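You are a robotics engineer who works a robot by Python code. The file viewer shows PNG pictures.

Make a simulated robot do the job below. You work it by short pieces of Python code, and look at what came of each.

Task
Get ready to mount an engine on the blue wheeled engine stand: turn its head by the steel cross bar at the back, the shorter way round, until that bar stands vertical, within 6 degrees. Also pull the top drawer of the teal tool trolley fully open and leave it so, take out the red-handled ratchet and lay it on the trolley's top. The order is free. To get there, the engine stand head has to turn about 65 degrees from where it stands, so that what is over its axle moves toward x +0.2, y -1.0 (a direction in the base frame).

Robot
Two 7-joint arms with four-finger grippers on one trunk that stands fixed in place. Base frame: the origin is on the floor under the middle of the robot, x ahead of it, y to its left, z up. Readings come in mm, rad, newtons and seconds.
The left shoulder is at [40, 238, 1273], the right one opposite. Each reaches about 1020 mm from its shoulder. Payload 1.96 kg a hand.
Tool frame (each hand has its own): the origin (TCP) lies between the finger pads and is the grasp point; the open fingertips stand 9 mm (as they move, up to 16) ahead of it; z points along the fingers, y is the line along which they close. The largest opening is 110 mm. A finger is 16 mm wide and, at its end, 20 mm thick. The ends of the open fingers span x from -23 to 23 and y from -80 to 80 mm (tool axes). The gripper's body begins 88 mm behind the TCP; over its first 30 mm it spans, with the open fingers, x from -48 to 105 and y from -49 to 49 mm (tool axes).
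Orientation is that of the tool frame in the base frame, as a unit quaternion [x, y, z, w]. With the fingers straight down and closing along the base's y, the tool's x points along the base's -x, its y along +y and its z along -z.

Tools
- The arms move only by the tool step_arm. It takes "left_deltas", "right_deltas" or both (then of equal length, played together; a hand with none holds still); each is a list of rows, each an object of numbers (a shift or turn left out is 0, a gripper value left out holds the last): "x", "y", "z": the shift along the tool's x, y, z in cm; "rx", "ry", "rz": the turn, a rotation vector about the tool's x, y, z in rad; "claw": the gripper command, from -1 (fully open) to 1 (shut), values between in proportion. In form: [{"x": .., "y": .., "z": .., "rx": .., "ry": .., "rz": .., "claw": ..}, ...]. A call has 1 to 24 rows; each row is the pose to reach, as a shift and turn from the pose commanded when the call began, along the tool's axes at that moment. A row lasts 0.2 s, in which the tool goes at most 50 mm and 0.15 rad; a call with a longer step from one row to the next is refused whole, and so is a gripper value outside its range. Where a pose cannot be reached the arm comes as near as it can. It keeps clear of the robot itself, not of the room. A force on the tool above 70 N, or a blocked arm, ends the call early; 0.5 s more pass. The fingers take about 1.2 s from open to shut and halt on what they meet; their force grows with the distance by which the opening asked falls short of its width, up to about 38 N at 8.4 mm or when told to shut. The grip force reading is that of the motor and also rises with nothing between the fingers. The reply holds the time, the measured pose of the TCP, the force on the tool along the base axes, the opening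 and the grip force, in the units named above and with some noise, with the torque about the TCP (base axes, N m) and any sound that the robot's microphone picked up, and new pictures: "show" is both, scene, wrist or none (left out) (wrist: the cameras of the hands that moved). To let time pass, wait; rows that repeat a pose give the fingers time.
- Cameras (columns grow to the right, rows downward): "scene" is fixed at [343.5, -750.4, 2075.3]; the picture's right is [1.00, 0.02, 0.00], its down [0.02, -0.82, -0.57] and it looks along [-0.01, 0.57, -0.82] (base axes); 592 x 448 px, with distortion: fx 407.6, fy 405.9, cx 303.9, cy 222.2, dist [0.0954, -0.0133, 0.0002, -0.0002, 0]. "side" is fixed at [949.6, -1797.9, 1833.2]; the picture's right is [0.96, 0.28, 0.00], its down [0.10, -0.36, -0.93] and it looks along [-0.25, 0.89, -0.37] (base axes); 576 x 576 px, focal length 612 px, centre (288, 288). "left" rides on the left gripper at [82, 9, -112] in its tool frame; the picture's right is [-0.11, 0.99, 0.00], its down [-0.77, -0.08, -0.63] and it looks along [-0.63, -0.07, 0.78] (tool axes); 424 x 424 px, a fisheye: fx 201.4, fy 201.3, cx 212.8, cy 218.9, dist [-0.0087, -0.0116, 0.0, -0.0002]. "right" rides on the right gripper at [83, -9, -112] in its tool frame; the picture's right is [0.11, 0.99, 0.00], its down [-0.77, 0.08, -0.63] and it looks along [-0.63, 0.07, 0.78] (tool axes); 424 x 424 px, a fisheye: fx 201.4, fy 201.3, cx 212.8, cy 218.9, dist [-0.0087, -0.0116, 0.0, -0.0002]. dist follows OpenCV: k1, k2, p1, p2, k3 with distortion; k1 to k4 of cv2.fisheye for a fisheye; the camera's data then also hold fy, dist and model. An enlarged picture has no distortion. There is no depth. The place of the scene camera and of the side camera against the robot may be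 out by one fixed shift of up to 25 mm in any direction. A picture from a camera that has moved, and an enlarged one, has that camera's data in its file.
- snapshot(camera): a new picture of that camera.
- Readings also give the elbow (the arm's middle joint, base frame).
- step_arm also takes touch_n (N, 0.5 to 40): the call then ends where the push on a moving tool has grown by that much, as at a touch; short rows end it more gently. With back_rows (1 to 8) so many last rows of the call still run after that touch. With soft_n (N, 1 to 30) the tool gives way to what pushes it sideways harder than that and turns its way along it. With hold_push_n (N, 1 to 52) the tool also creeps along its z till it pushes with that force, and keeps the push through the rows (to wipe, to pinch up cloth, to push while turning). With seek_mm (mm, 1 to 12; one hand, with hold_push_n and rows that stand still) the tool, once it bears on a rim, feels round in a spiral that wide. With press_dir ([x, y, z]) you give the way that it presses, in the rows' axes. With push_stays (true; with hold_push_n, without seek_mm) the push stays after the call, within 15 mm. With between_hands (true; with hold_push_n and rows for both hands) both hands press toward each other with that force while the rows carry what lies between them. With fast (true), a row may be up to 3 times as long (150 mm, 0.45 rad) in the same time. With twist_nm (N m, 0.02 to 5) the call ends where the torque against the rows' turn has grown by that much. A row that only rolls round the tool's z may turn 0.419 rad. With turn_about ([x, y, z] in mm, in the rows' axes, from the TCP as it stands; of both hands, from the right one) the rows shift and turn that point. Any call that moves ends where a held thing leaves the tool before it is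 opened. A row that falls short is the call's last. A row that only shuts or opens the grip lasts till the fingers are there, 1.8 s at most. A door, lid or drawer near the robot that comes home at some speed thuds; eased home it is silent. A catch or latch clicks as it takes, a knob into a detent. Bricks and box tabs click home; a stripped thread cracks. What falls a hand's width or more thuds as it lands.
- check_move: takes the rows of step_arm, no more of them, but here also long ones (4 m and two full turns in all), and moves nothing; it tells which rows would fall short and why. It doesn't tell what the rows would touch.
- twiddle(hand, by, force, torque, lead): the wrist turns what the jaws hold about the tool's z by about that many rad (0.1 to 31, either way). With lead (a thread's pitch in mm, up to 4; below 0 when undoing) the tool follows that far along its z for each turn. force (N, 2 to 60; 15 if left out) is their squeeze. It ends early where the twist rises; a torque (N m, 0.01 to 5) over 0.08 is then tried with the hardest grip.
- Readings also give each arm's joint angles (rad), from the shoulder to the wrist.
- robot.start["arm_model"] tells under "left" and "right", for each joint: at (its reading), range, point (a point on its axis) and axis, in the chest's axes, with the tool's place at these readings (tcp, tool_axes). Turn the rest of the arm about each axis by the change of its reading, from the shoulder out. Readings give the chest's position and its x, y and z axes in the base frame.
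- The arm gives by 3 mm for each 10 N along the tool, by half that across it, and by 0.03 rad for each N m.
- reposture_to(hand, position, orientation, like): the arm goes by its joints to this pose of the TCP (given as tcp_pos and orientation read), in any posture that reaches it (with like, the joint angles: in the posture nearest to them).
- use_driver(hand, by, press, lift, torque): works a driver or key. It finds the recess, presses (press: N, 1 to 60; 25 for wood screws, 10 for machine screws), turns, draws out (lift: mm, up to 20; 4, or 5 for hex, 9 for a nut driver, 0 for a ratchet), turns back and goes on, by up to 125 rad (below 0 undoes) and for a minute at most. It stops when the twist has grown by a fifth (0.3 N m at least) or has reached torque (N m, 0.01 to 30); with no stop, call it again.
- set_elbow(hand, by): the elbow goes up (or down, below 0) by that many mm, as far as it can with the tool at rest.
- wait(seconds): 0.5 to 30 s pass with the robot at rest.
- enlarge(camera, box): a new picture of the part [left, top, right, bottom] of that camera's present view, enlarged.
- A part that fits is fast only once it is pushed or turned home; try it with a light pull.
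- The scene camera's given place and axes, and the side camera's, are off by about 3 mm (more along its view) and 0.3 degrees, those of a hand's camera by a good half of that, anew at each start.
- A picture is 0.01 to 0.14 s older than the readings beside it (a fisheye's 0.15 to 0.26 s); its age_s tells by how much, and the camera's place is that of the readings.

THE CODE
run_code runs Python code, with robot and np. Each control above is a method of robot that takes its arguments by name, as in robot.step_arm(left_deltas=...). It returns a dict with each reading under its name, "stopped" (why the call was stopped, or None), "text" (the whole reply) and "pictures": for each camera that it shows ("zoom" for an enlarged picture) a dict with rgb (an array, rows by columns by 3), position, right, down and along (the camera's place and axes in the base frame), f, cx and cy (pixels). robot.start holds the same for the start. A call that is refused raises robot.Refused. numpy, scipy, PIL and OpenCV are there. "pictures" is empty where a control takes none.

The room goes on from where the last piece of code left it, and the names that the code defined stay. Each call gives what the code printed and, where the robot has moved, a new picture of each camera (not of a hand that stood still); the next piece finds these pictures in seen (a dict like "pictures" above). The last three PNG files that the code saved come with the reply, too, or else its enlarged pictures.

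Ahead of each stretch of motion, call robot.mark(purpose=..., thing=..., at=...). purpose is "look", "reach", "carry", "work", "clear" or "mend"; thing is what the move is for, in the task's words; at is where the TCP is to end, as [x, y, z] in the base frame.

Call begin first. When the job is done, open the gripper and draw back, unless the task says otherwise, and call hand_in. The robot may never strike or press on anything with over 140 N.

Request:
begin()

```text
The code runs in /workdir/runs/start0.
t: 0.0
left_tcp_pos: [345.2, 119.3, 1291.0]
left_orientation: [0.046, 0.999, -0.001, 0.0]
left_contact_force: [-0.4, -0.3, -0.5]
left_wrist_torque: [0.0, 0.0, 0.0]
left_finger_gap: 109.9
left_grasp_force: 0.1
left_joint angles: [2.086, 0.599, -1.37, 2.246, -1.614, 2.044, -2.196]
left_elbow: [371.6, 461.9, 1465.5]
right_tcp_pos: [380.5, -233.6, 1282.8]
right_orientation: [0.047, 0.999, 0.001, -0.001]
right_contact_force: [-0.4, -0.9, 0.1]
right_wrist_torque: [0.0, 0.01, 0.0]
right_finger_gap: 110.2
right_grasp_force: 0.0
right_joint angles: [1.854, 0.841, -1.148, 2.229, -1.981, 2.492, -2.491]
right_elbow: [340.0, -548.1, 1373.3]
chest position: [-0.6, 0.5, 1272.7]
chest axes: [[1.0, 0.0, 0.0], [0.0, 1.0, 0.0], [0.0, 0.0, 1.0]]
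at 0 s; pictures: scene, right, left, side
```

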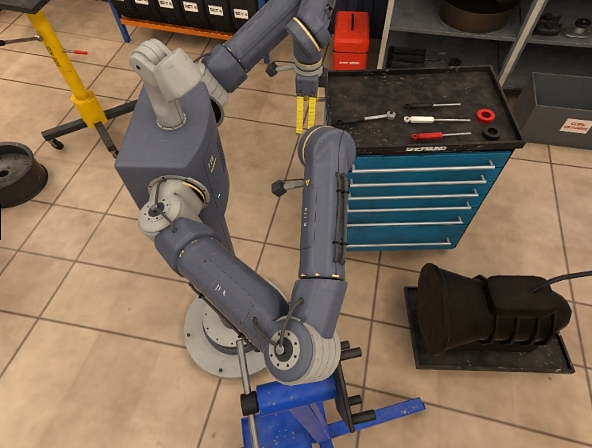

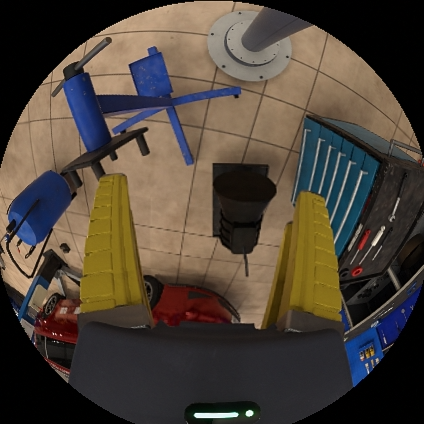

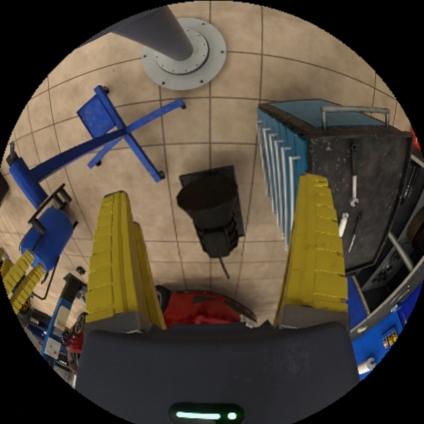

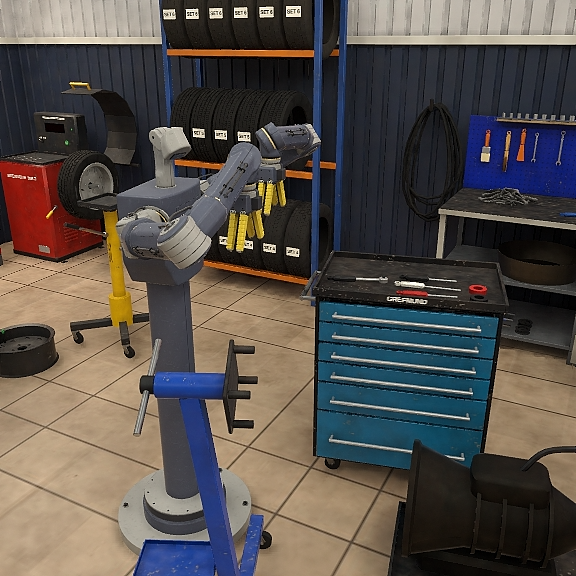

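```python
import numpy as np, cv2
from PIL import Image
print(robot.start.keys())
print(robot.start['arm_model'])
for k,p in robot.start['pictures'].items():
    print(k,{a:b for a,b in p.items() if a!='rgb'})
a=robot.enlarge(camera='side',box=[115,320,275,480])
b=robot.enlarge(camera='scene',box=[220,320,380,448])
c=robot.enlarge(camera='right',box=[30,20,180,180])
Z={}
for n,r in zip('abc',(a,b,c)):
    Z[n]=r['pictures']['zoom']
    print({k:v for k,v in Z[n].items() if k!='rgb'},Z[n]['rgb'].shape)
    Image.fromarray(Z[n]['rgb']).save(n+'.png')
```

```text
dict_keys(['stopped', 'text', 't', 'left_tcp_pos', 'left_orientation', 'left_contact_force', 'left_wrist_torque', 'left_finger_gap', 'left_grasp_force', 'left_joint angles', 'left_elbow', 'right_tcp_pos', 'right_orientation', 'right_contact_force', 'right_wrist_torque', 'right_finger_gap', 'right_grasp_force', 'right_joint angles', 'right_elbow', 'chest position', 'chest axes', 'pictures', 'arm_model'])
{'left': {'at': [2.08532, 0.59795, -1.37008, 2.24659, -1.61443, 2.04343, -2.19597], 'range': [[-1.15192, 2.96706], [-0.40143, 2.56563], [-2.56563, 2.56563], [0.03491, 2.51327], [-2.86234, 2.86234], [-2.86234, 2.86234], [-3.00197, 3.00197]], 'point': [[40.0, 161.1, 0.0], [40.0, 238.3, 0.0], [135.5, 313.0, 54.0], [371.0, 460.6, 194.7], [380.8, 350.2, 224.6], [345.3, 120.4, 246.3], [345.3, 120.3, 191.3]], 'axis': [[0.0, -1.0, 0.0], [-0.4922, 0.0, 0.8705], [-0.7195, -0.5629, -0.4068], [0.5799, -0.1647, -0.7978], [0.1519, 0.984, -0.0928], [0.7465, 0.4401, 0.499], [0.0006, 0.0015, 1.0]], 'slides': [False, False, False, False, False, False, False], 'tcp': [345.2, 120.0, 18.4], 'tool_axes': [[-0.9957, 0.093, 0.0005], [0.093, 0.9957, -0.0016], [-0.0006, -0.0015, -1.0]]}, 'right': {'at': [1.85284, 0.84195, -1.14825, 2.22948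, -1.98077, 2.49163, -2.49006], 'range': [[-1.15192, 2.96706], [-0.40143, 2.56563], [-2.56563, 2.56563], [0.03491, 2.51327], [-2.86234, 2.86234], [-2.86234, 2.86234], [-3.00197, 3.00197]], 'point': [[40.0, -161.1, 0.0], [40.0, -238.3, 0.0], [124.9, -337.3, 24.6], [340.9, -548.3, 101.3], [372.4, -452.5, 156.2], [380.6, -233.7, 237.4], [380.5, -233.6, 182.4]], 'axis': [[0.0, -1.0, 0.0], [0.2783, 0.0, -0.9605], [0.6397, -0.7459, 0.1854], [-0.5476, -0.2731, 0.7909], [0.0349, 0.937, 0.3477], [-0.4575, 0.736, -0.499], [-0.0009, 0.001, -1.0]], 'slides': [False, False, False, False, False, False, False], 'tcp': [380.4, -233.4, 9.5], 'tool_axes': [[-0.9954, 0.0954, 0.001], [0.0954, 0.9954, 0.0009], [-0.0009, 0.001, -1.0]]}}
scene {'position': array([ 343.5, -750.4, 2075.3]), 'right': array([0.9998, 0.0186, 0.    ]), 'down': array([ 0.0153, -0.8238, -0.5666]), 'along': array([-0.0105,  0.5665, -0.824 ]), 'f': 407.6, 'cx': 303.9, 'cy': 222.2, 'fy': 405.9, 'dist': array([ 0.0954, -0.0133,  0.0002, -0.0002,  0.    ]), 'model': 'radial', 'age_s': 0.108}
right {'position': array([ 297.6, -233. , 1395.2]), 'right': array([-0.0118,  0.9999,  0.0023]), 'down': array([0.7772, 0.0076, 0.6293]), 'along': array([ 0.6292,  0.0092, -0.7772]), 'f': 201.4, 'cx': 212.8, 'cy': 218.9, 'fy': 201.3, 'dist': array([-0.0087, -0.0116,  0.    , -0.0002]), 'model': 'fisheye', 'age_s': 0.255}
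left {'position': array([ 264.4,  135.3, 1403.5]), 'right': array([ 1.984e-01,  9.801e-01, -5.000e-04]), 'down': array([ 0.7621, -0.1539,  0.6289]), 'along': array([ 0.6163, -0.1252, -0.7775]), 'f': 201.4, 'cx': 212.8, 'cy': 218.9, 'fy': 201.3, 'dist': array([-0.0087, -0.0116,  0.    , -0.0002]), 'model': 'fisheye', 'age_s': 0.215}
side {'position': array([  949.6, -1797.9,  1833.2]), 'right': array([0.9614, 0.275 , 0.    ]), 'down': array([ 0.1031, -0.3604, -0.9271]), 'along': array([-0.2549,  0.8913, -0.3749]), 'f': 612.0, 'cx': 288.0, 'cy': 288.0, 'age_s': 0.096}
{'position': array([  949.6, -1797.9,  1833.2]), 'right': array([0.9614, 0.275 , 0.    ]), 'down': array([ 0.1031, -0.3604, -0.9271]), 'along': array([-0.2549,  0.8913, -0.3749]), 'f': 2203.2, 'cx': 622.8, 'cy': -115.2, 'age_s': 0.096} (576, 576, 3)
{'position': array([ 343.5, -750.4, 2075.3]), 'right': array([0.9998, 0.0186, 0.    ]), 'down': array([ 0.0153, -0.8238, -0.5666]), 'along': array([-0.0105,  0.5665, -0.824 ]), 'f': 1487.3, 'cx': 309.9, 'cy': -355.1, 'age_s': 0.108} (450, 592, 3)
{'position': array([ 297.6, -233. , 1395.2]), 'right': array([-0.0118,  0.9999,  0.0023]), 'down': array([0.7772, 0.0076, 0.6293]), 'along': array([ 0.6292,  0.0092, -0.7772]), 'f': 214.4, 'cx': 459.6, 'cy': 459.6, 'age_s': 0.255} (424, 424, 3)
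at 0 s; pictures: a.png, b.png, c.png
```

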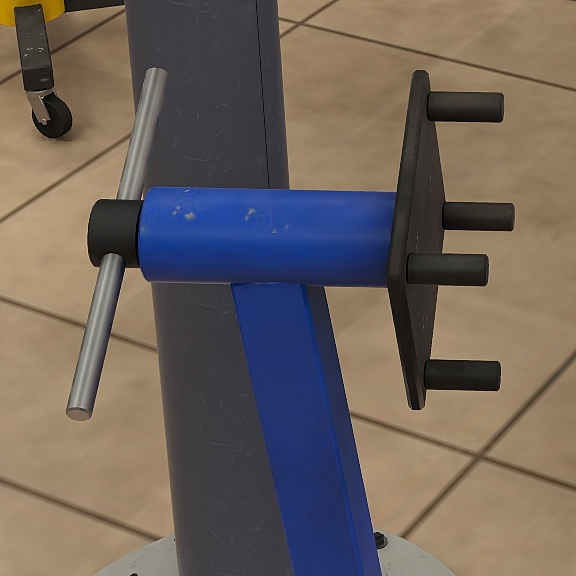

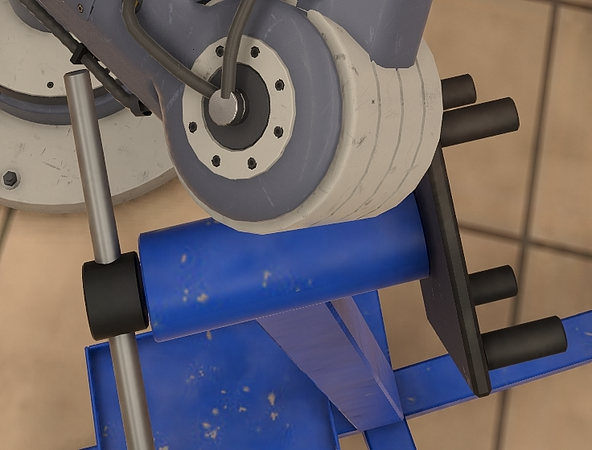

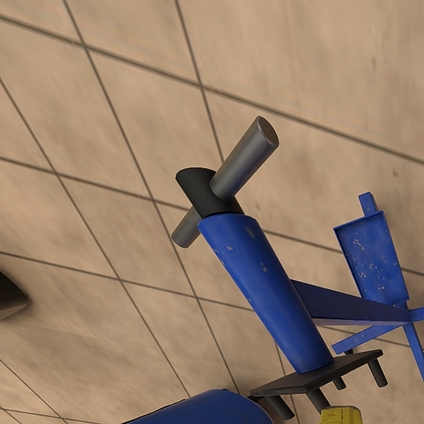

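```python
from scipy.spatial.transform import Rotation as Rot
np.set_printoptions(precision=3,suppress=True)
def ray(p,u,v):
    fy=p.get('fy',p['f'])
    K=np.array([[p['f'],0,p['cx']],[0,fy,p['cy']],[0,0,1.]])
    pt=np.array([[[u,v]]],float)
    if p.get('model')=='fisheye':
        x,y=(u-p['cx'])/p['f'],(v-p['cy'])/fy
        td=np.hypot(x,y); t=td;k=p['dist']
        for i in range(30): t=td/(1+k[0]*t**2+k[1]*t**4+k[2]*t**6+k[3]*t**8)
        d=np.array([np.sin(t)*x/max(td,1e-9),np.sin(t)*y/max(td,1e-9),np.cos(t)])
    else:
        if p.get('dist') is not None: x,y=cv2.undistortPoints(pt,K,np.array(p['dist'],float))[0,0]
        else: x,y=(u-p['cx'])/p['f'],(v-p['cy'])/fy
        d=np.array([x,y,1.])
    d=d[0]*np.array(p['right'])+d[1]*np.array(p['down'])+d[2]*np.array(p['along'])
    return np.array(p['position'],float),d/np.linalg.norm(d)
def proj(p,P):
    P=np.array(P,float)-p['position']
    x,y,z=P@p['right'],P@p['down'],P@p['along']
    fy=p.get('fy',p['f'])
    if p.get('model')=='fisheye':
        r=np.hypot(x,y);t=np.arctan2(r,z);k=p['dist']
        td=t*(1+k[0]*t**2+k[1]*t**4+k[2]*t**6+k[3]*t**8)
        return np.array([p['cx']+p['f']*td*x/r,p['cy']+fy*td*y/r])
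    x,y=x/z,y/z
    if p.get('dist') is not None:
        k=p['dist'];r2=x*x+y*y;s=1+k[0]*r2+k[1]*r2*r2+k[4]*r2**3
        x,y=x*s+2*k[2]*x*y+k[3]*(r2+2*x*x),y*s+k[2]*(r2+2*y*y)+2*k[3]*x*y
    return np.array([p['cx']+p['f']*x,p['cy']+fy*y])
def tri(*obs):
    A=np.zeros((3,3));b=np.zeros(3);rs=[ray(*o) for o in obs]
    for o,d in rs:
        M=np.eye(3)-np.outer(d,d);A+=M;b+=M@o
    P=np.linalg.solve(A,b)
    return P,[round(float(np.linalg.norm(np.cross(P-o,d))),1) for o,d in rs]
def onz(p,u,v,z):
    o,d=ray(p,u,v);return o+d*(z-o[2])/d[2]
S0=robot.start['pictures']
print('top end',tri((Z['a'],157,70),(Z['b'],76,73)),tri((Z['a'],157,70),(Z['b'],76,73),(Z['c'],267,131)))
print('low end',tri((Z['a'],78,413),(Z['c'],179,241)))
print('hub',tri((Z['a'],119,233),(Z['b'],114,296)),tri((Z['a'],119,233),(Z['b'],114,296),(Z['c'],210,195)))
def zoom(n,cam,box):
    Z[n]=robot.enlarge(camera=cam,box=box)['pictures']['zoom']
    Image.fromarray(Z[n]['rgb']).save(n+'.png')
zoom('d','side',[300,235,520,455])
zoom('e','scene',[315,55,535,225])
zoom('f','left',[240,80,424,264])
```

```text
top end (array([ 173.911, -411.936, 1051.557]), [0.2, 0.2]) (array([ 178.904, -412.79 , 1050.759]), [4.7, 5.0, 9.3])
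low end (array([ 242.276, -673.036,  920.834]), [6.5, 6.5])
hub (array([ 205.247, -544.033,  985.939]), [0.7, 0.7]) (array([ 207.909, -543.156,  983.983]), [3.9, 2.3, 6.2])
at 0 s; pictures: d.png, e.png, f.png
```

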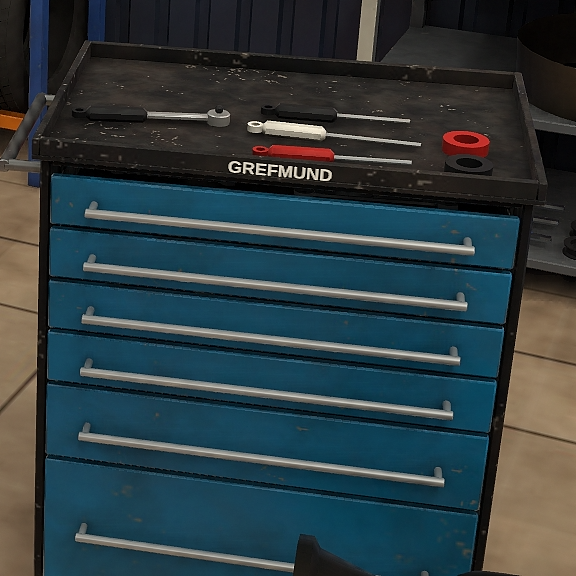

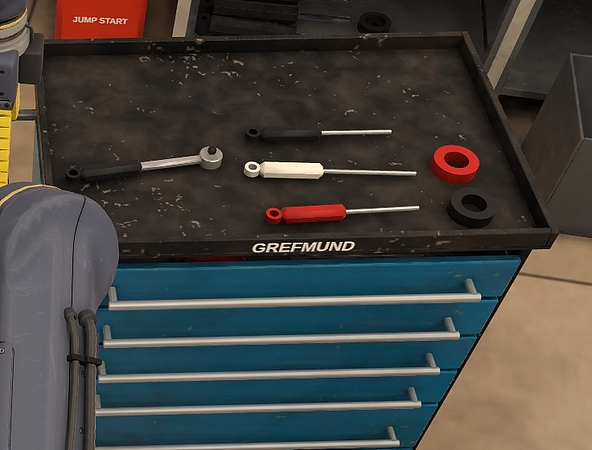

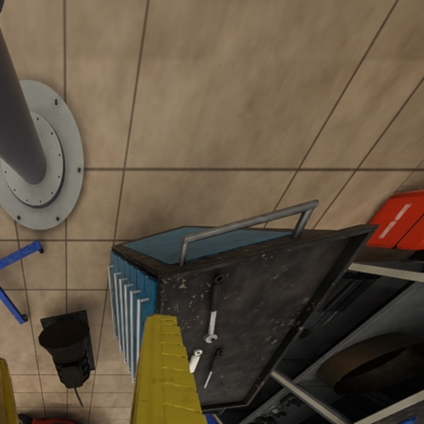

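```python
d,e,f=Z['d'],Z['e'],Z['f']
for n,a,b in [('hL',(86,214),(108,304)),('hR',(474,250),(481,297)),('postL',(94,204),(112,289)),('postR',(468,240),(468,282)),
 ('drawer TR',(518,216),(521,255)),('top FR',(547,182),(558,230)),('top BR',(522,72),(467,31)),('top BL',(88,41),(41,39)),
 ('blk ratchet head',(219,109),(212,149)),('blk ratchet end',(78,112),(73,173)),('red sd end',(259,149),(273,212)),('red sd tip',(411,162),(419,208)),('white end',(254,124),(252,167)),('white tip',(421,144),(416,173)),('blk tip',(410,120),(391,131)),('red tape',(466,138),(457,158))]:
    print(n,tri((d,*a),(e,*b)))
zoom('g','left',[250,90,340,180])
zoom('h','right',[285,105,424,285])
zoom('i','right',[45,30,125,110])
```

```text
hL (array([516.225, 371.704, 819.976]), [2.6, 2.6])
hR (array([1080.042,  383.835,  831.51 ]), [4.9, 4.9])
postL (array([523.024, 396.724, 826.496]), [2.5, 2.5])
postR (array([1070.849,  418.228,  829.04 ]), [3.2, 3.2])
drawer TR (array([1137.064,  433.91 ,  870.575]), [5.6, 5.6])
top FR (array([1167.934,  430.008,  928.294]), [4.2, 4.2])
top BR (array([1149.073,  913.16 ,  925.711]), [3.6, 3.6])
top BL (array([412.662, 873.387, 926.667]), [6.3, 6.3])
blk ratchet head (array([680.112, 606.701, 921.775]), [3.6, 3.6])
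blk ratchet end (array([461.144, 560.631, 910.251]), [3.7, 3.7])
red sd end (array([759.228, 474.754, 914.434]), [4.2, 4.2])
red sd tip (array([981.23 , 487.788, 913.908]), [4.3, 4.3])
white end (array([739.913, 573.419, 915.313]), [3.8, 3.8])
white tip (array([993.627, 566.727, 912.965]), [4.0, 4.0])
blk tip (array([974.324, 665.242, 912.948]), [3.7, 3.7])
red tape (array([1059.287,  592.291,  920.897]), [4.9, 4.9])
at 0 s; pictures: g.png, h.png, i.png
```

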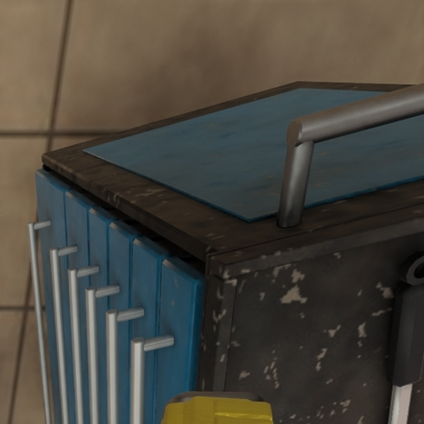

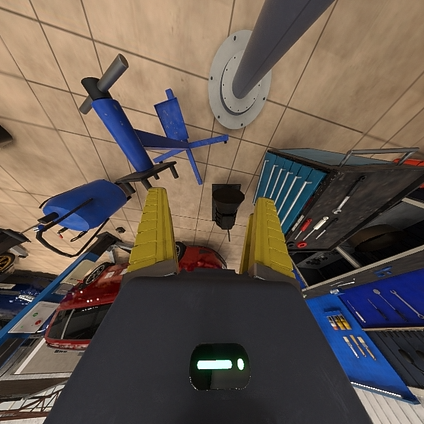

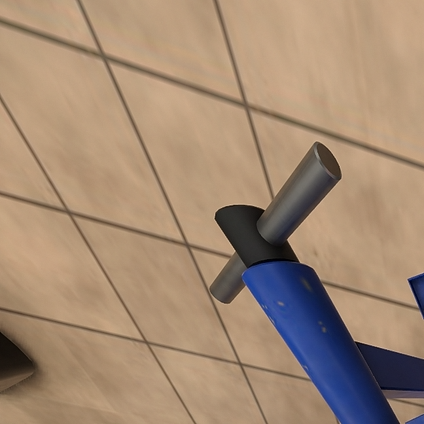

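```python
zoom('j','side',[205,165,305,265])
zoom('k','scene',[265,65,345,145])
def pose(r,h): return np.array(r[h+'_tcp_pos'],float),Rot.from_quat(r[h+'_orientation'])
for n in 'jk':
    im=Z[n]['rgb'].copy()
    for h in ('left','right'):
        P,R=pose(robot.start,h)
        for q in ([0,0,0],[0,55,9],[0,-55,9],[23,55,9],[-23,55,9],[23,-55,9],[-23,-55,9]):
            u=proj(Z[n],P+R.apply(q)); cv2.circle(im,(int(round(u[0])),int(round(u[1]))),2,(255,0,0),-1)
            print(n,h,q,u)
    Image.fromarray(im).resize((im.shape[1]*2,im.shape[0]*2),Image.LANCZOS).save(n+'.png')
Image.fromarray(S0['right']['rgb'][95:295,275:424]).resize((149*5,1000),Image.LANCZOS).save('rr.png')
```

```text
j left [0, 0, 0] [386.244 280.957]
j left [0, 55, 9] [421.612 273.317]
j left [0, -55, 9] [349.497 319.492]
j left [23, 55, 9] [386.253 269.721]
j left [-23, 55, 9] [457.23 276.94]
j left [23, -55, 9] [312.755 315.551]
j left [-23, -55, 9] [386.521 323.462]
j right [0, 0, 0] [241.944 481.993]
j right [0, 55, 9] [287.893 466.891]
j right [0, -55, 9] [194.329 533.375]
j right [23, 55, 9] [246.86  461.708]
j right [-23, 55, 9] [329.282 472.119]
j right [23, -55, 9] [151.441 527.603]
j right [-23, -55, 9] [237.609 539.2  ]
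k left [0, 0, 0] [326.171 334.52 ]
k left [0, 55, 9] [337.02 273.65]
k left [0, -55, 9] [314.226 427.62 ]
k left [23, 55, 9] [291.657 270.263]
k left [-23, 55, 9] [382.494 277.046]
k left [23, -55, 9] [266.369 423.846]
k left [-23, -55, 9] [362.207 431.404]
k right [0, 0, 0] [404.677 951.558]
k right [0, 55, 9] [414.833 854.245]
k right [0, -55, 9] [ 391.9   1080.206]
k right [23, 55, 9] [360.451 849.186]
k right [-23, 55, 9] [469.373 859.319]
k right [23, -55, 9] [ 333.915 1074.46 ]
k right [-23, -55, 9] [ 450.063 1085.969]
at 0 s; pictures: j.png, k.png, rr.png
```

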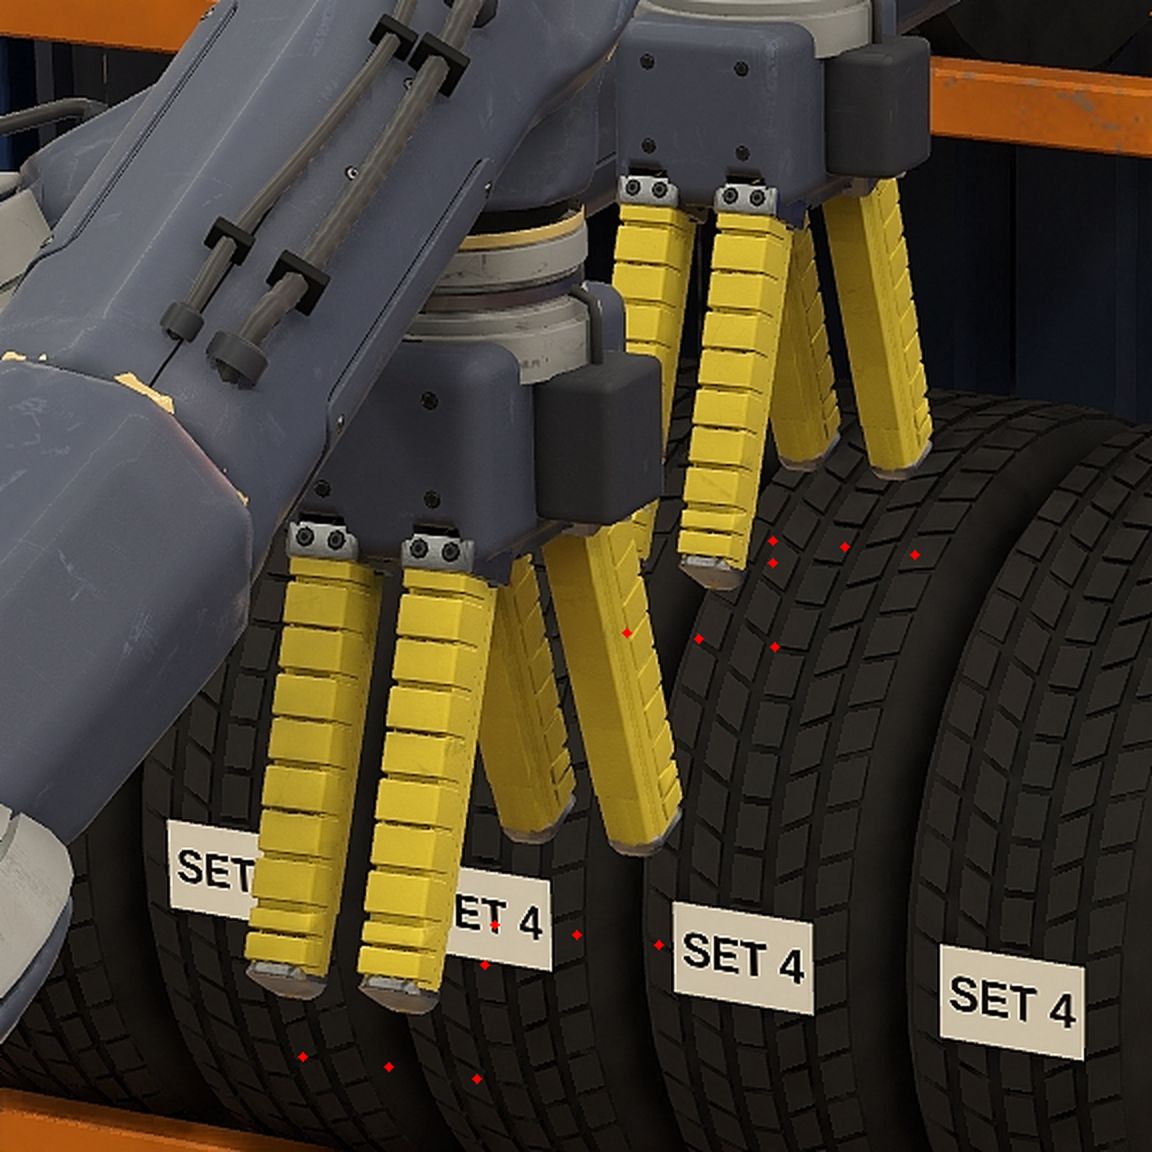

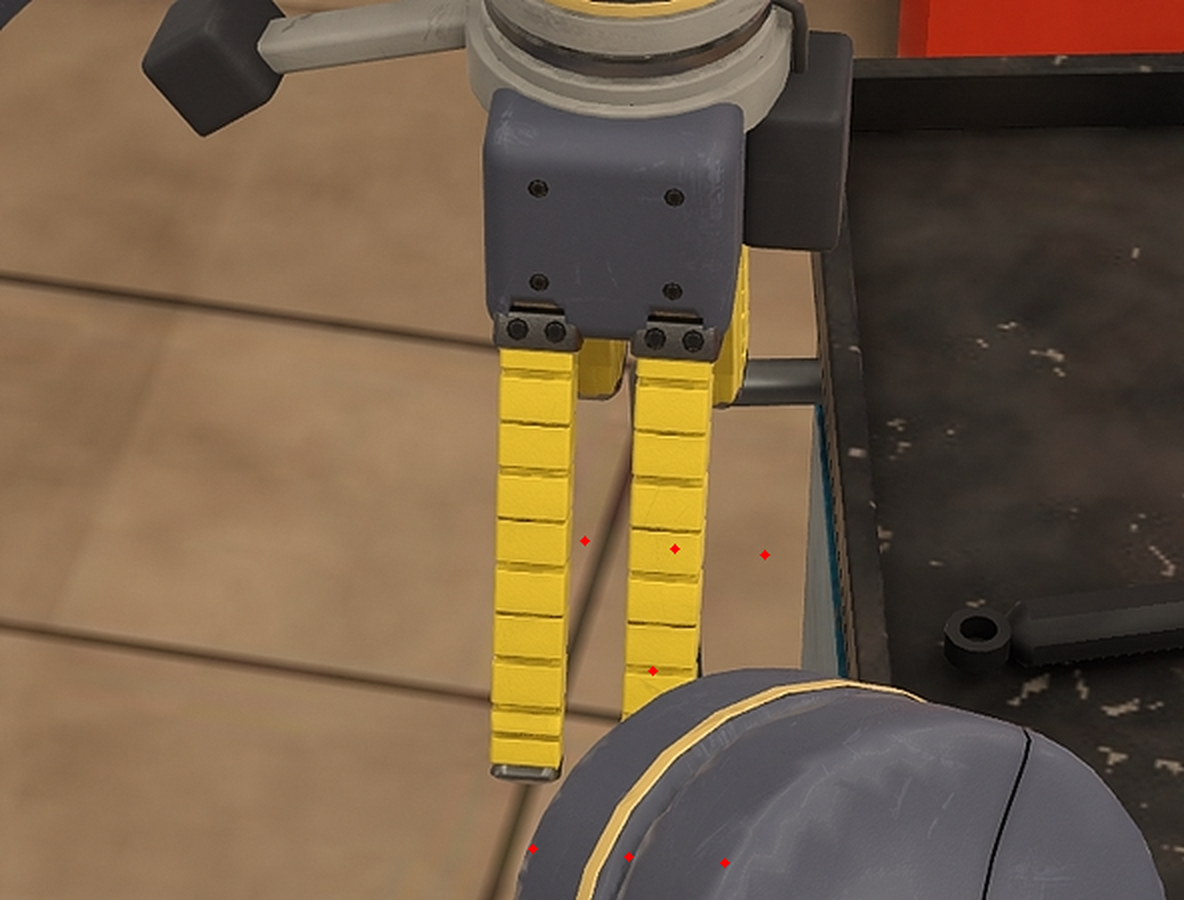

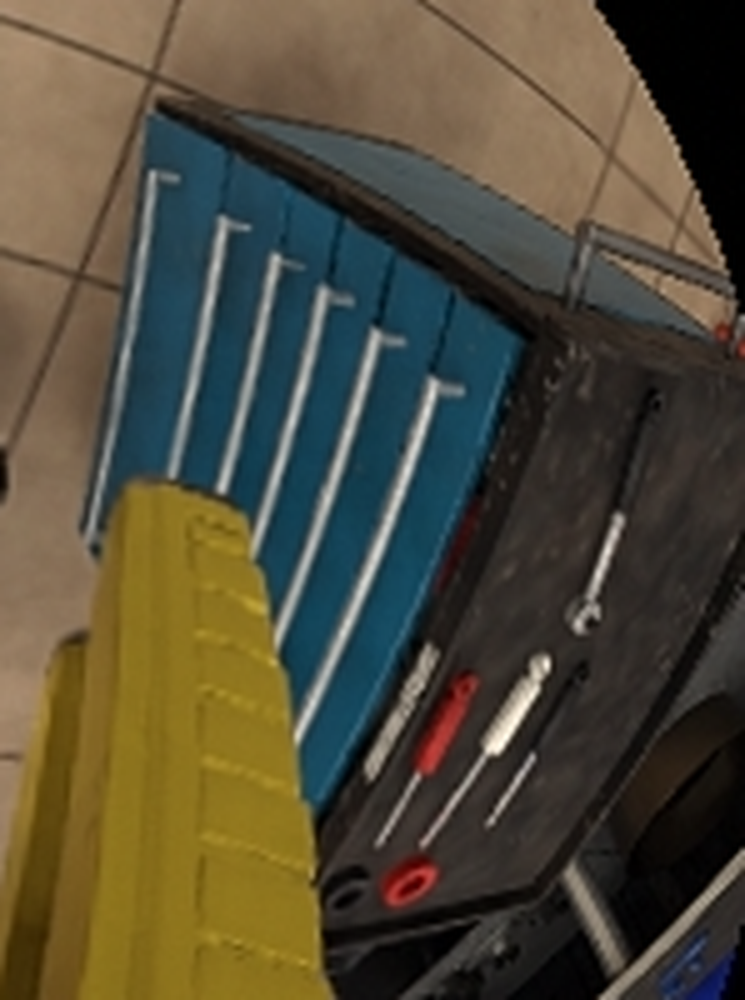

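```python
from scipy.optimize import least_squares
Z['R0']=S0['right'];Z['L0']=S0['left']
camof={'a':'side','d':'side','j':'side','b':'scene','e':'scene','k':'scene','c':'right','i':'right','h':'right','R0':'right','f':'left','g':'left','L0':'left'}
def rr(u,v): return ('R0',275+(u+.5)/5-.5,95+(v+.5)/5-.5)
tracks={
'bartop':[('a',157,70),('b',76,73),('i',326,160)],
'barlow':[('a',78,413),('i',220,295)],
'hL':[('d',86,214),('e',108,304),('g',137,340),rr(434,379)],
'postL':[('d',94,204),('e',112,289),('g',173,340),rr(463,390)],
'rhead':[('d',219,109),('e',212,149),rr(591,620)],
'rend':[('d',78,112),('e',73,173),('f',218,278),rr(655,401)],
'redend':[('d',259,149),('e',273,212),rr(466,684)],
'redtip':[('d',411,162),('e',419,208),rr(378,848)],
'whend':[('d',254,124),('e',252,167),('f',197,353),rr(541,664)],
'whtip':[('d',421,144),('e',416,173),rr(421,849)],
'blktip':[('d',410,120),('e',391,131),rr(489,828)],
'redtape':[('d',466,138),('e',457,158),rr(415,882)],
'hR':[('d',474,250),('e',481,297)],
'hub':[('a',119,233),('b',114,296)],
}
PL,RL=pose(robot.start,'left');PR,RR=pose(robot.start,'right')
known=[('j',467/2,926.5/2,PR+RR.apply([0,0,9])),('j',(716+893)/4,(588+478)/4,PL+RL.apply([-15,0,9])),
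 ('k',526/2,772/2,PL+RL.apply([15,-76,3]))]
def adj(p,cam,x):
    q=dict(p);i=['side','scene','right','left'].index(cam)
    r=Rot.from_rotvec(x[3+6*i:6+6*i]*np.pi/180)
    q['position']=p['position']+x[6+6*i:9+6*i]+(x[:3] if i<2 else 0)
    for k in('right','down','along'): q[k]=r.apply(p[k])
    return q
def BA():
    names=list(tracks)
    x0=np.concatenate([np.zeros(27)]+[tri(*[(Z[o[0]],o[1],o[2]) for o in tracks[n]])[0] for n in names])
    def res(x):
        C={k:adj(Z[k],camof[k],x) for k in camof}
        r=list(x[:3]/15)
        for i in range(4):
            s=1 if i<2 else .55
            r+=list(x[3+6*i:6+6*i]/(.2*s))+list(x[6+6*i:9+6*i]/(2.5*s))
        for j,n in enumerate(names):
            P=x[27+3*j:30+3*j]
            for k,u,v in tracks[n]:
                r+=list((proj(C[k],P)-[u,v])/(0.5 if k in('R0','L0') else 1.5))
        for k,u,v,P in known: r+=list((proj(C[k],P)-[u,v])/3)
        return np.array(r)
    s=least_squares(res,x0)
    print('cost',s.cost,'shift',s.x[:3]);print(s.x[3:27].reshape(4,6))
    pts={n:s.x[27+3*j:30+3*j] for j,n in enumerate(names)}
    for n in pts: print(n,pts[n])
    print(s.fun[27:])
    return s.x[:27],pts
X,pts=BA()
```

```text
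cost 13.426625771673448 shift [  5.782   1.063 -28.447]
[[ 0.177  0.076  0.072  0.388  0.793  1.52 ]
 [-0.239 -0.038 -0.076 -0.227 -0.763 -2.311]
 [ 0.024 -0.026 -0.087  0.129 -0.593  1.283]
 [ 0.011  0.035  0.03  -0.546  0.228 -0.065]]
bartop [ 183.521 -420.459 1035.968]
barlow [ 246.311 -680.73   908.455]
hL [523.285 337.249 817.585]
postL [529.112 371.504 818.712]
rhead [683.059 573.392 912.974]
rend [468.202 523.91  905.295]
redend [761.12  444.114 905.443]
redtip [979.714 459.147 904.987]
whend [741.621 541.157 905.935]
whtip [991.471 533.043 905.706]
blktip [972.335 630.52  905.557]
redtape [1057.054  566.415  907.92 ]
hR [1077.41   358.577  821.943]
hub [ 214.272 -550.921  970.834]
[-0.001  0.487  0.101 -0.53  -0.397  0.032  0.202  0.069 -0.112 -0.194
 -0.218 -0.286  0.781  0.72   0.17   0.08   0.454 -0.482  0.196  0.163
 -0.002 -1.035 -0.389 -0.346 -0.36   0.126 -0.179  0.564 -0.162  0.007
  0.378  0.554 -0.05  -0.135 -0.341  0.166  0.446 -0.062 -0.492  0.348
  0.05   0.245 -0.11   0.526  0.712  0.437 -0.009 -0.346  0.206 -0.199
 -0.442 -0.583 -0.287  0.623 -0.282  0.241  0.574 -0.393  0.224  1.031
 -0.269 -0.24   0.7    0.1    0.14  -0.607 -0.383 -0.051  0.567 -0.403
 -0.398 -0.563  0.165  0.528 -0.729 -0.254 -0.107  0.899  0.262 -0.22
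 -0.263  0.213  0.17  -0.014 -0.141  0.064 -0.257 -1.32   0.381 -0.338
 -0.22   0.977]
at 0 s; pictures: none, as the robot has not moved
```

```python
from scipy.spatial.transform import Slerp
from scipy.interpolate import CubicSpline, PchipInterpolator
def U(v): v=np.array(v,float);return v/np.linalg.norm(v)
def frame(z,x=None,y=None):
    z=U(z)
    if y is not None:
        y=U(np.array(y)-z*(np.array(y)@z));x=np.cross(y,z)
    else:
        x=U(np.array(x)-z*(np.array(x)@z));y=np.cross(z,x)
    return Rot.from_matrix(np.c_[x,y,z])
def row(P0,R0,P,R,claw=None):
    d=R0.inv().apply(np.array(P)-P0)/10;r=(R0.inv()*R).as_rotvec()
    o=dict(x=float(d[0]),y=float(d[1]),z=float(d[2]),rx=float(r[0]),ry=float(r[1]),rz=float(r[2]))
    if claw is not None:o['claw']=float(claw)
    return o
cur={'left':(PL,RL),'right':(PR,RR)}
def chk(h,poses):
    rows=[row(*cur[h],p[0],p[1]) for p in poses]
    try: return robot.check_move(**{h+'_deltas':rows})
    except robot.Refused as e: return {'text':'REFUSED '+str(e)}
HUB=np.array([214.6,-550.7,971.5]);AX=U([0.972,0.2346,0]);HY=np.cross([0,0,1],AX);UP=np.array([0,0,1.])
def rad(deg): a=np.radians(deg);return np.cos(a)*HY+np.sin(a)*UP
def tan_(deg): return rad(deg+90)
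def arc(P,R,degs):
    return [(HUB+Rot.from_rotvec(AX*np.radians(t)).apply(P-HUB),Rot.from_rotvec(AX*np.radians(t))*R) for t in degs]
cands={}
r0=rad(25);t0=tan_(25)
for s in(1,-1):
    cands['back_up',s]=(HUB+105*r0,frame(AX,x=s*r0))
    cands['back_low',s]=(HUB-105*r0,frame(AX,x=s*r0))
    cands['front45',s]=(HUB+120*r0,frame(-AX-r0,y=s*t0))
    cands['top',s]=(HUB+110*r0,frame(-UP,y=s*AX))
    cands['top70',s]=(HUB+110*r0,frame(-rad(70),y=s*AX))
for k,(P,R) in cands.items():
    pre=P-R.apply([0,0,70])
    r=chk('right',[(pre+[0,0,100],R),(pre,R),(P,R)]+arc(P,R,[20,40,65]))
    print(k,'rot',round((RR.inv()*R).magnitude(),2),r['text'],'\n')
print(r.keys())
```

```text
('back_up', 1) rot 2.16 right hand would fall short: row 1, 2, 3, 4, 5, 6 (row 1: joint 4 at its end (1 is at the shoulder); short by 304.0 mm and 1.693 rad; another posture of the arm reaches the last pose) 

('back_low', 1) rot 2.16 right hand would fall short: row 1, 2, 3, 4, 5, 6 (row 1: joint 2, 7 at its end (1 is at the shoulder); short by 104.0 mm and 0.401 rad; another posture of the arm reaches the last pose) 

('front45', 1) rot 2.99 right hand would fall short: row 1, 2, 3, 4, 5, 6 (row 1: joint 7 at its end (1 is at the shoulder); short by 207.0 mm and 2.409 rad; another posture of the arm reaches the last pose) 

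('top', 1) rot 1.24 right hand would fall short: row 1, 2, 3, 4 (row 1: joint 4 at its end (1 is at the shoulder); short by 136.0 mm and 0.559 rad; another posture of the arm reaches the last pose) 

('top70', 1) rot 1.28 right hand would fall short: row 1, 2, 3, 4, 5 (row 1: joint 4 at its end (1 is at the shoulder); short by 183.0 mm and 0.785 rad; another posture of the arm reaches the last pose) 

('back_up', -1) rot 2.04 right hand would fall short: row 1, 2, 3, 4, 5, 6 (row 1: joint 4 at its end (1 is at the shoulder); short by 329.0 mm and 1.728 rad; another posture of the arm reaches the last pose) 

('back_low', -1) rot 2.04 right hand would fall short: row 1, 2, 3, 4, 5, 6 (row 1: joint 4 at its end (1 is at the shoulder); short by 456.0 mm and 1.728 rad; another posture of the arm reaches the last pose) 

('front45', -1) rot 1.28 right hand would fall short: row 1, 4, 5, 6 (row 1: joint 4 at its end (1 is at the shoulder); short by 11.0 mm and 0.052 rad; another posture of the arm reaches the last pose) 

('top', -1) rot 1.9 right hand would fall short: row 1, 2, 3, 4, 5, 6 (row 1: joint 7 at its end (1 is at the shoulder); short by 215.0 mm and 1.326 rad; another posture of the arm reaches the last pose) 

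('top70', -1) rot 1.92 right hand would fall short: row 1, 2, 3, 4, 5, 6 (row 1: joint 7 at its end (1 is at the shoulder); short by 203.0 mm and 1.326 rad; another posture of the arm reaches the last pose) 

dict_keys(['stopped', 'text', 'right hand would fall short', 'pictures'])
at 0 s; pictures: scene, side
```

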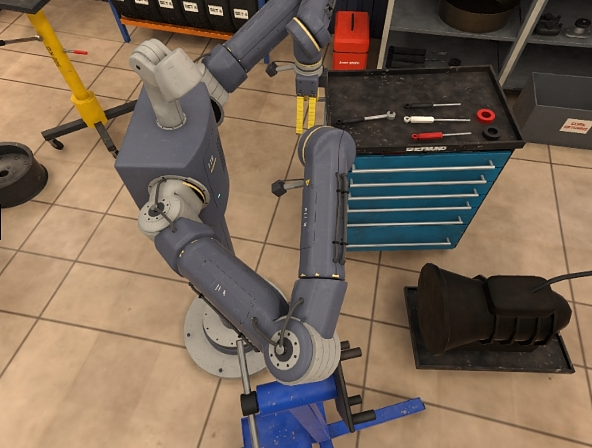

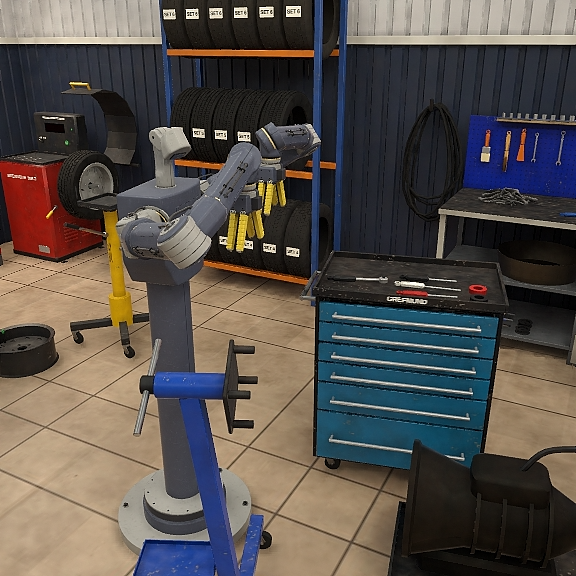

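```python
AM=robot.start['arm_model'];CH=np.array([0,0,1273.])
def fk(h,q):
    m=AM[h];Rm=np.eye(3);t=np.zeros(3);ps=[];ax=[]
    for i in range(7):
        p=Rm@np.array(m['point'][i])+t;a=Rm@U(m['axis'][i]);ps.append(p+CH);ax.append(a)
        Ri=Rot.from_rotvec(a*(q[i]-m['at'][i])).as_matrix()
        Rm=Ri@Rm;t=Ri@(t-p)+p
    return Rm@np.array(m['tcp'])+t+CH,Rot.from_matrix(Rm@np.array(m['tool_axes']).T),np.array(ps),np.array(ax)
def ik(h,q,P,R,it=25,w=0.05):
    q=np.array(q,float);rg=np.array(AM[h]['range']);mid=rg.mean(1);hf=(rg[:,1]-rg[:,0])/2
    for k in range(it):
        p,r,ps,ax=fk(h,q)
        e=np.r_[(P-p)/300,(R*r.inv()).as_rotvec()]
        J=np.r_[np.cross(ax,p-ps).T/300,ax.T]
        Jp=J.T@np.linalg.inv(J@J.T+1e-3*np.eye(6))
        g=-((q-mid)/hf)**7*(w if k<4 else 0)
        dq=Jp@e+(np.eye(7)-Jp@J)@g
        q=np.clip(q+dq*min(1,.3/max(abs(dq).max(),1e-9)),rg[:,0],rg[:,1])
        if k>4 and np.linalg.norm(e)<1e-3:break
    return q,np.linalg.norm(e)
def dense(poses,mm=30,rd=.1):
    out=[]
    for a,b in zip(poses[:-1],poses[1:]):
        dr=(a[1].inv()*b[1]).as_rotvec()
        n=int(max(1,np.ceil(np.linalg.norm(b[0]-a[0])/mm),np.ceil(np.linalg.norm(dr)/rd)))
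        out+=[(a[0]+(b[0]-a[0])*i/n,a[1]*Rot.from_rotvec(dr*i/n),i==n) for i in range(1,n+1)]
    return out
def sim(h,q,poses,pr=True):
    worst=0
    for P,R,key in dense([fk(h,q)[:2]]+list(poses)):
        q,e=ik(h,q,P,R);worst=max(worst,e)
        if key and pr:
            ps=fk(h,q)[2];print('  ',q.round(2),'el',ps[3].round(),'wr',ps[5].round(),'err',round(worst,3));worst=0
    return q
Q={h:np.array(robot.start[h+'_joint angles']) for h in('left','right')}
for q4 in (0.035,.3,1,2,2.23,2.4,2.513):
    q=Q['right'].copy();q[3]=q4;ps=fk('right',q)[2];print(q4,np.linalg.norm(ps[5]-ps[1]))
for q6 in (0,.5,1,1.5,2,2.5,2.86):
    q=Q['right'].copy();q[5]=q6;p,r,ps,ax=fk('right',q);print('q6',q6,np.degrees(np.arccos(ax[4]@ax[6])))
for k,(P,R) in cands.items():
    print(k);pre=P-R.apply([0,0,50])
    sim('right',Q['right'],[(pre,R),(P,R)]+arc(P,R,[30,65]))
```

```text
0.035 787.0199250470515
0.3 787.1829778721223
1 723.0494147639708
2 487.52579926221546
2.23 415.0272850690603
2.4 358.56631185834004
2.513 320.0849281477594
q6 0 0.004522662154406273
q6 0.5 24.73712382444579
q6 1 49.05378226920377
q6 1.5 72.34680325006985
q6 2 93.54567144483731
q6 2.5 110.52141616849818
q6 2.86 118.04463123077298
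('back_up', 1)
   [ 1.89  2.57 -2.27  2.32 -0.74  0.85 -3.  ] el [-292. -500. 1139.] wr [  39. -561. 1064.] err 0.516
   [ 1.95  2.57 -2.34  2.36 -0.71  0.67 -3.  ] el [-284. -499. 1118.] wr [  53. -539. 1054.] err 0.452
   [ 1.75  2.57 -2.3   2.34 -0.11  0.6  -3.  ] el [-308. -500. 1188.] wr [   9. -553. 1063.] err 0.345
   [ 1.63  2.52 -2.2   2.22  0.14  0.69 -2.59] el [-302. -518. 1233.] wr [  -7. -604. 1077.] err 0.091
('back_low', 1)
   [ 2.35  2.57 -2.11  1.68 -1.06  1.29 -3.  ] el [-202. -503. 1012.] wr [  40. -749. 1001.] err 0.333
   [ 2.37  2.57 -2.2   1.71 -1.    1.14 -3.  ] el [-195. -502. 1004.] wr [  66. -726.  981.] err 0.286
   [ 2.18  2.57 -2.48  1.69 -0.49  0.98 -3.  ] el [-240. -496. 1046.] wr [  16. -669.  892.] err 0.206
   [ 2.11  2.57 -2.57  1.79 -0.32  0.91 -2.61] el [-256. -494. 1064.] wr [   9. -627.  888.] err 0.134
('front45', 1)
   [ 1.94  0.45 -2.57  2.34 -1.65  1.9  -3.  ] el [ 429. -413. 1394.] wr [ 388. -188. 1136.] err 2.07
   [ 1.94  0.55 -2.57  2.34 -1.68  1.89 -3.  ] el [ 411. -454. 1387.] wr [ 394. -216. 1137.] err 2.112
   [ 2.36  0.96 -2.57  2.23 -1.7   2.17 -3.  ] el [ 249. -589. 1446.] wr [ 439. -347. 1291.] err 2.974
   [ 2.97  1.34 -2.57  2.28 -2.82  2.86 -1.15] el [  88. -664. 1387.] wr [ 339. -435. 1447.] err 3.143
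('top', 1)
   [ 1.48  1.94 -1.4   2.51 -2.1   1.92 -1.69] el [ -89. -662. 1291.] wr [ 217. -504. 1301.] err 0.251
   [ 1.42  1.93 -1.59  2.51 -2.23  1.74 -1.6 ] el [ -85. -664. 1292.] wr [ 216. -503. 1241.] err 0.26
   [ 1.44  2.   -1.54  2.25 -1.61  1.78 -2.16] el [-112. -654. 1294.] wr [ 226. -600. 1259.] err 0.148
   [ 1.33  1.86 -1.67  1.72 -1.29  2.18 -2.81] el [ -53. -672. 1292.] wr [ 263. -751. 1178.] err 0.0
('top70', 1)
   [ 1.59  1.78 -1.54  2.51 -2.63  2.36 -1.57] el [ -20. -678. 1273.] wr [ 257. -473. 1283.] err 0.59
   [ 1.43  1.81 -1.7   2.51 -2.8   2.16 -1.48] el [ -34. -676. 1279.] wr [ 241. -479. 1210.] err 0.591
   [ 1.59  1.99 -1.53  2.47 -1.98  1.9  -1.94] el [-111. -655. 1272.] wr [ 209. -528. 1286.] err 0.473
   [ 1.47  1.94 -1.6   1.91 -1.52  2.06 -2.54] el [ -87. -663. 1284.] wr [ 252. -707. 1243.] err 0.0
('back_up', -1)
   [ 1.72  2.57 -2.4   2.3  -2.86 -0.75 -3.  ] el [-311. -498. 1196.] wr [ -11. -546. 1032.] err 1.396
   [ 1.81  2.57 -2.43  2.34 -2.86 -0.58 -3.  ] el [-303. -497. 1163.] wr [  14. -527. 1030.] err 0.46
   [ 1.65  2.57 -2.33  2.34 -2.66 -0.63 -3.  ] el [-315. -499. 1222.] wr [ -16. -547. 1058.] err 0.362
   [ 1.46  2.42 -2.23  2.22 -2.31 -0.8  -2.52] el [-274. -551. 1288.] wr [  -7. -604. 1076.] err 0.0
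('back_low', -1)
   [ 2.02  2.51 -2.41  1.64 -2.86 -1.1  -3.  ] el [-260. -517. 1103.] wr [ -33. -709.  927.] err 0.815
   [ 2.07  2.47 -2.45  1.69 -2.86 -0.97 -3.  ] el [-239. -531. 1090.] wr [  15. -697.  927.] err 0.134
   [ 2.09  2.49 -2.57  1.69 -2.86 -0.96 -2.71] el [-241. -521. 1079.] wr [   8. -666.  889.] err 0.064
   [ 2.08  2.57 -2.57  1.79 -2.86 -0.91 -2.21] el [-262. -494. 1073.] wr [  -2. -627.  889.] err 0.177
('front45', -1)
   [ 1.73  0.68 -2.45  2.45 -2.18  2.47 -2.07] el [ 396. -501. 1305.] wr [ 338. -226. 1105.] err 0.0
   [ 1.74  0.77 -2.57  2.49 -2.29  2.43 -2.06] el [ 371. -533. 1300.] wr [ 312. -265. 1090.] err 0.001
   [ 2.16  1.18 -2.57  2.5  -2.45  2.63 -2.95] el [ 209. -641. 1353.] wr [ 334. -356. 1202.] err 0.021
   [-0.2   1.93 -0.16  2.18 -2.05  2.29 -3.  ] el [ 102. -655. 1413.] wr [ 373. -514. 1252.] err 1.301
('top', -1)
   [ 0.08  2.48 -0.89  2.51 -1.6   0.45 -3.  ] el [  34. -532. 1606.] wr [ 202. -512. 1305.] err 1.668
   [-0.38  2.56 -0.84  2.51 -2.86  0.26 -3.  ] el [ 192. -503. 1595.] wr [ 220. -502. 1251.] err 0.397
   [-0.34  2.52 -0.97  2.25 -2.79 -0.82 -2.81] el [ 173. -519. 1590.] wr [ 227. -600. 1259.] err 0.226
   [-0.46  2.2  -0.87  1.72 -2.47 -1.85 -2.38] el [ 165. -612. 1478.] wr [ 263. -751. 1178.] err 0.0
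('top70', -1)
   [ 2.64  1.56 -2.57  2.51 -2.86  2.76 -3.  ] el [  74. -681. 1278.] wr [ 302. -421. 1295.] err 2.25
   [ 2.39  1.55 -2.57  2.51 -2.86  2.57 -3.  ] el [  79. -680. 1274.] wr [ 301. -419. 1231.] err 2.145
   [-0.32  2.57 -0.96  2.47 -2.86 -0.31 -2.96] el [ 170. -502. 1605.] wr [ 202. -532. 1263.] err 2.108
   [-0.37  2.37 -0.97  1.91 -2.66 -1.39 -2.6 ] el [ 166. -566. 1545.] wr [ 252. -707. 1243.] err 0.08
at 0 s; pictures: none, as the robot has not moved
```

```python
import time
t=time.time();res=[]
SH=np.array([40,-238.3,1273])
for end in(1,-1):
  for beta in range(0,360,15):
    for al in(-30,-15,0,15,30,45):
      w=np.cos(np.radians(beta))*t0-np.sin(np.radians(beta))*AX   # toward the wrist
      w=np.cos(np.radians(al))*w+np.sin(np.radians(al))*end*r0
      for s in(1,-1):
        R=frame(-w,x=s*r0);P=HUB+end*110*r0
        ps=[(P+60*w,R),(P,R)]+arc(P,R,[20,40,65])
        W=np.array([p-r.apply([0,0,228]) for p,r in ps]);dd=np.linalg.norm(W-SH,axis=1)
        if dd.min()<328 or dd.max()>770 or W[0,2]<900: continue
        if (RR.inv()*R).magnitude()>2.4: continue
        via=(np.array([380,-550,1230.]),Slerp([0,1],Rot.concatenate([RR,R]))(.4))
        r=chk('right',([via] if end<0 else [])+ps)
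        ok='short' not in r['text']
        res.append((end,beta,al,s,ok,r['text']))
        if ok: print(end,beta,al,s,round((RR.inv()*R).magnitude(),2),dd.round(),r['text'][:80])
    if time.time()-t>100: break
print(len(res),time.time()-t,res[-1])
```

```text
1 15 -30 1 1.53 [488. 451. 513. 567. 618.] every row is in reach
1 15 -15 1 1.44 [429. 400. 475. 543. 612.] every row is in reach
1 15 0 1 1.38 [363. 345. 430. 511. 598.] every row is in reach
1 30 -30 1 1.58 [483. 446. 503. 553. 599.] every row is in reach
1 30 -15 1 1.52 [422. 394. 462. 526. 591.] every row is in reach
1 45 -30 1 1.65 [483. 446. 493. 535. 574.] every row is in reach
1 60 -30 1 1.76 [489. 451. 484. 515. 544.] every row is in reach
-1 0 -30 1 1.24 [435. 452. 516. 572. 626.] every row is in reach
-1 15 -30 1 1.38 [423. 443. 506. 562. 614.] every row is in reach
-1 30 -30 1 1.55 [416. 438. 496. 547. 595.] every row is in reach
-1 30 -15 1 1.5 [490. 495. 554. 602. 641.] every row is in reach
-1 30 0 1 1.49 [565. 554. 611. 653. 681.] every row is in reach
-1 45 -30 1 1.73 [416. 438. 486. 529. 570.] every row is in reach
-1 45 -15 1 1.66 [491. 495. 544. 583. 615.] every row is in reach
-1 45 0 1 1.63 [565. 555. 602. 635. 655.] every row is in reach
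-1 60 -30 1 1.93 [423. 443. 477. 508. 539.] every row is in reach
-1 60 -15 1 1.85 [497. 500. 535. 563. 583.] every row is in reach
-1 60 0 1 1.79 [571. 559. 594. 616. 624.] every row is in reach
150 103.11956834793091 (-1, 60, 45, 1, False, 'right hand would fall short: row 1, 2, 3, 4, 5, 6 (row 1: joint 7 at its end (1 is at the shoulder); short by 74.0 mm and 0.157 rad; another posture of the arm reaches the last pose)')
at 0 s; pictures: scene, side
```

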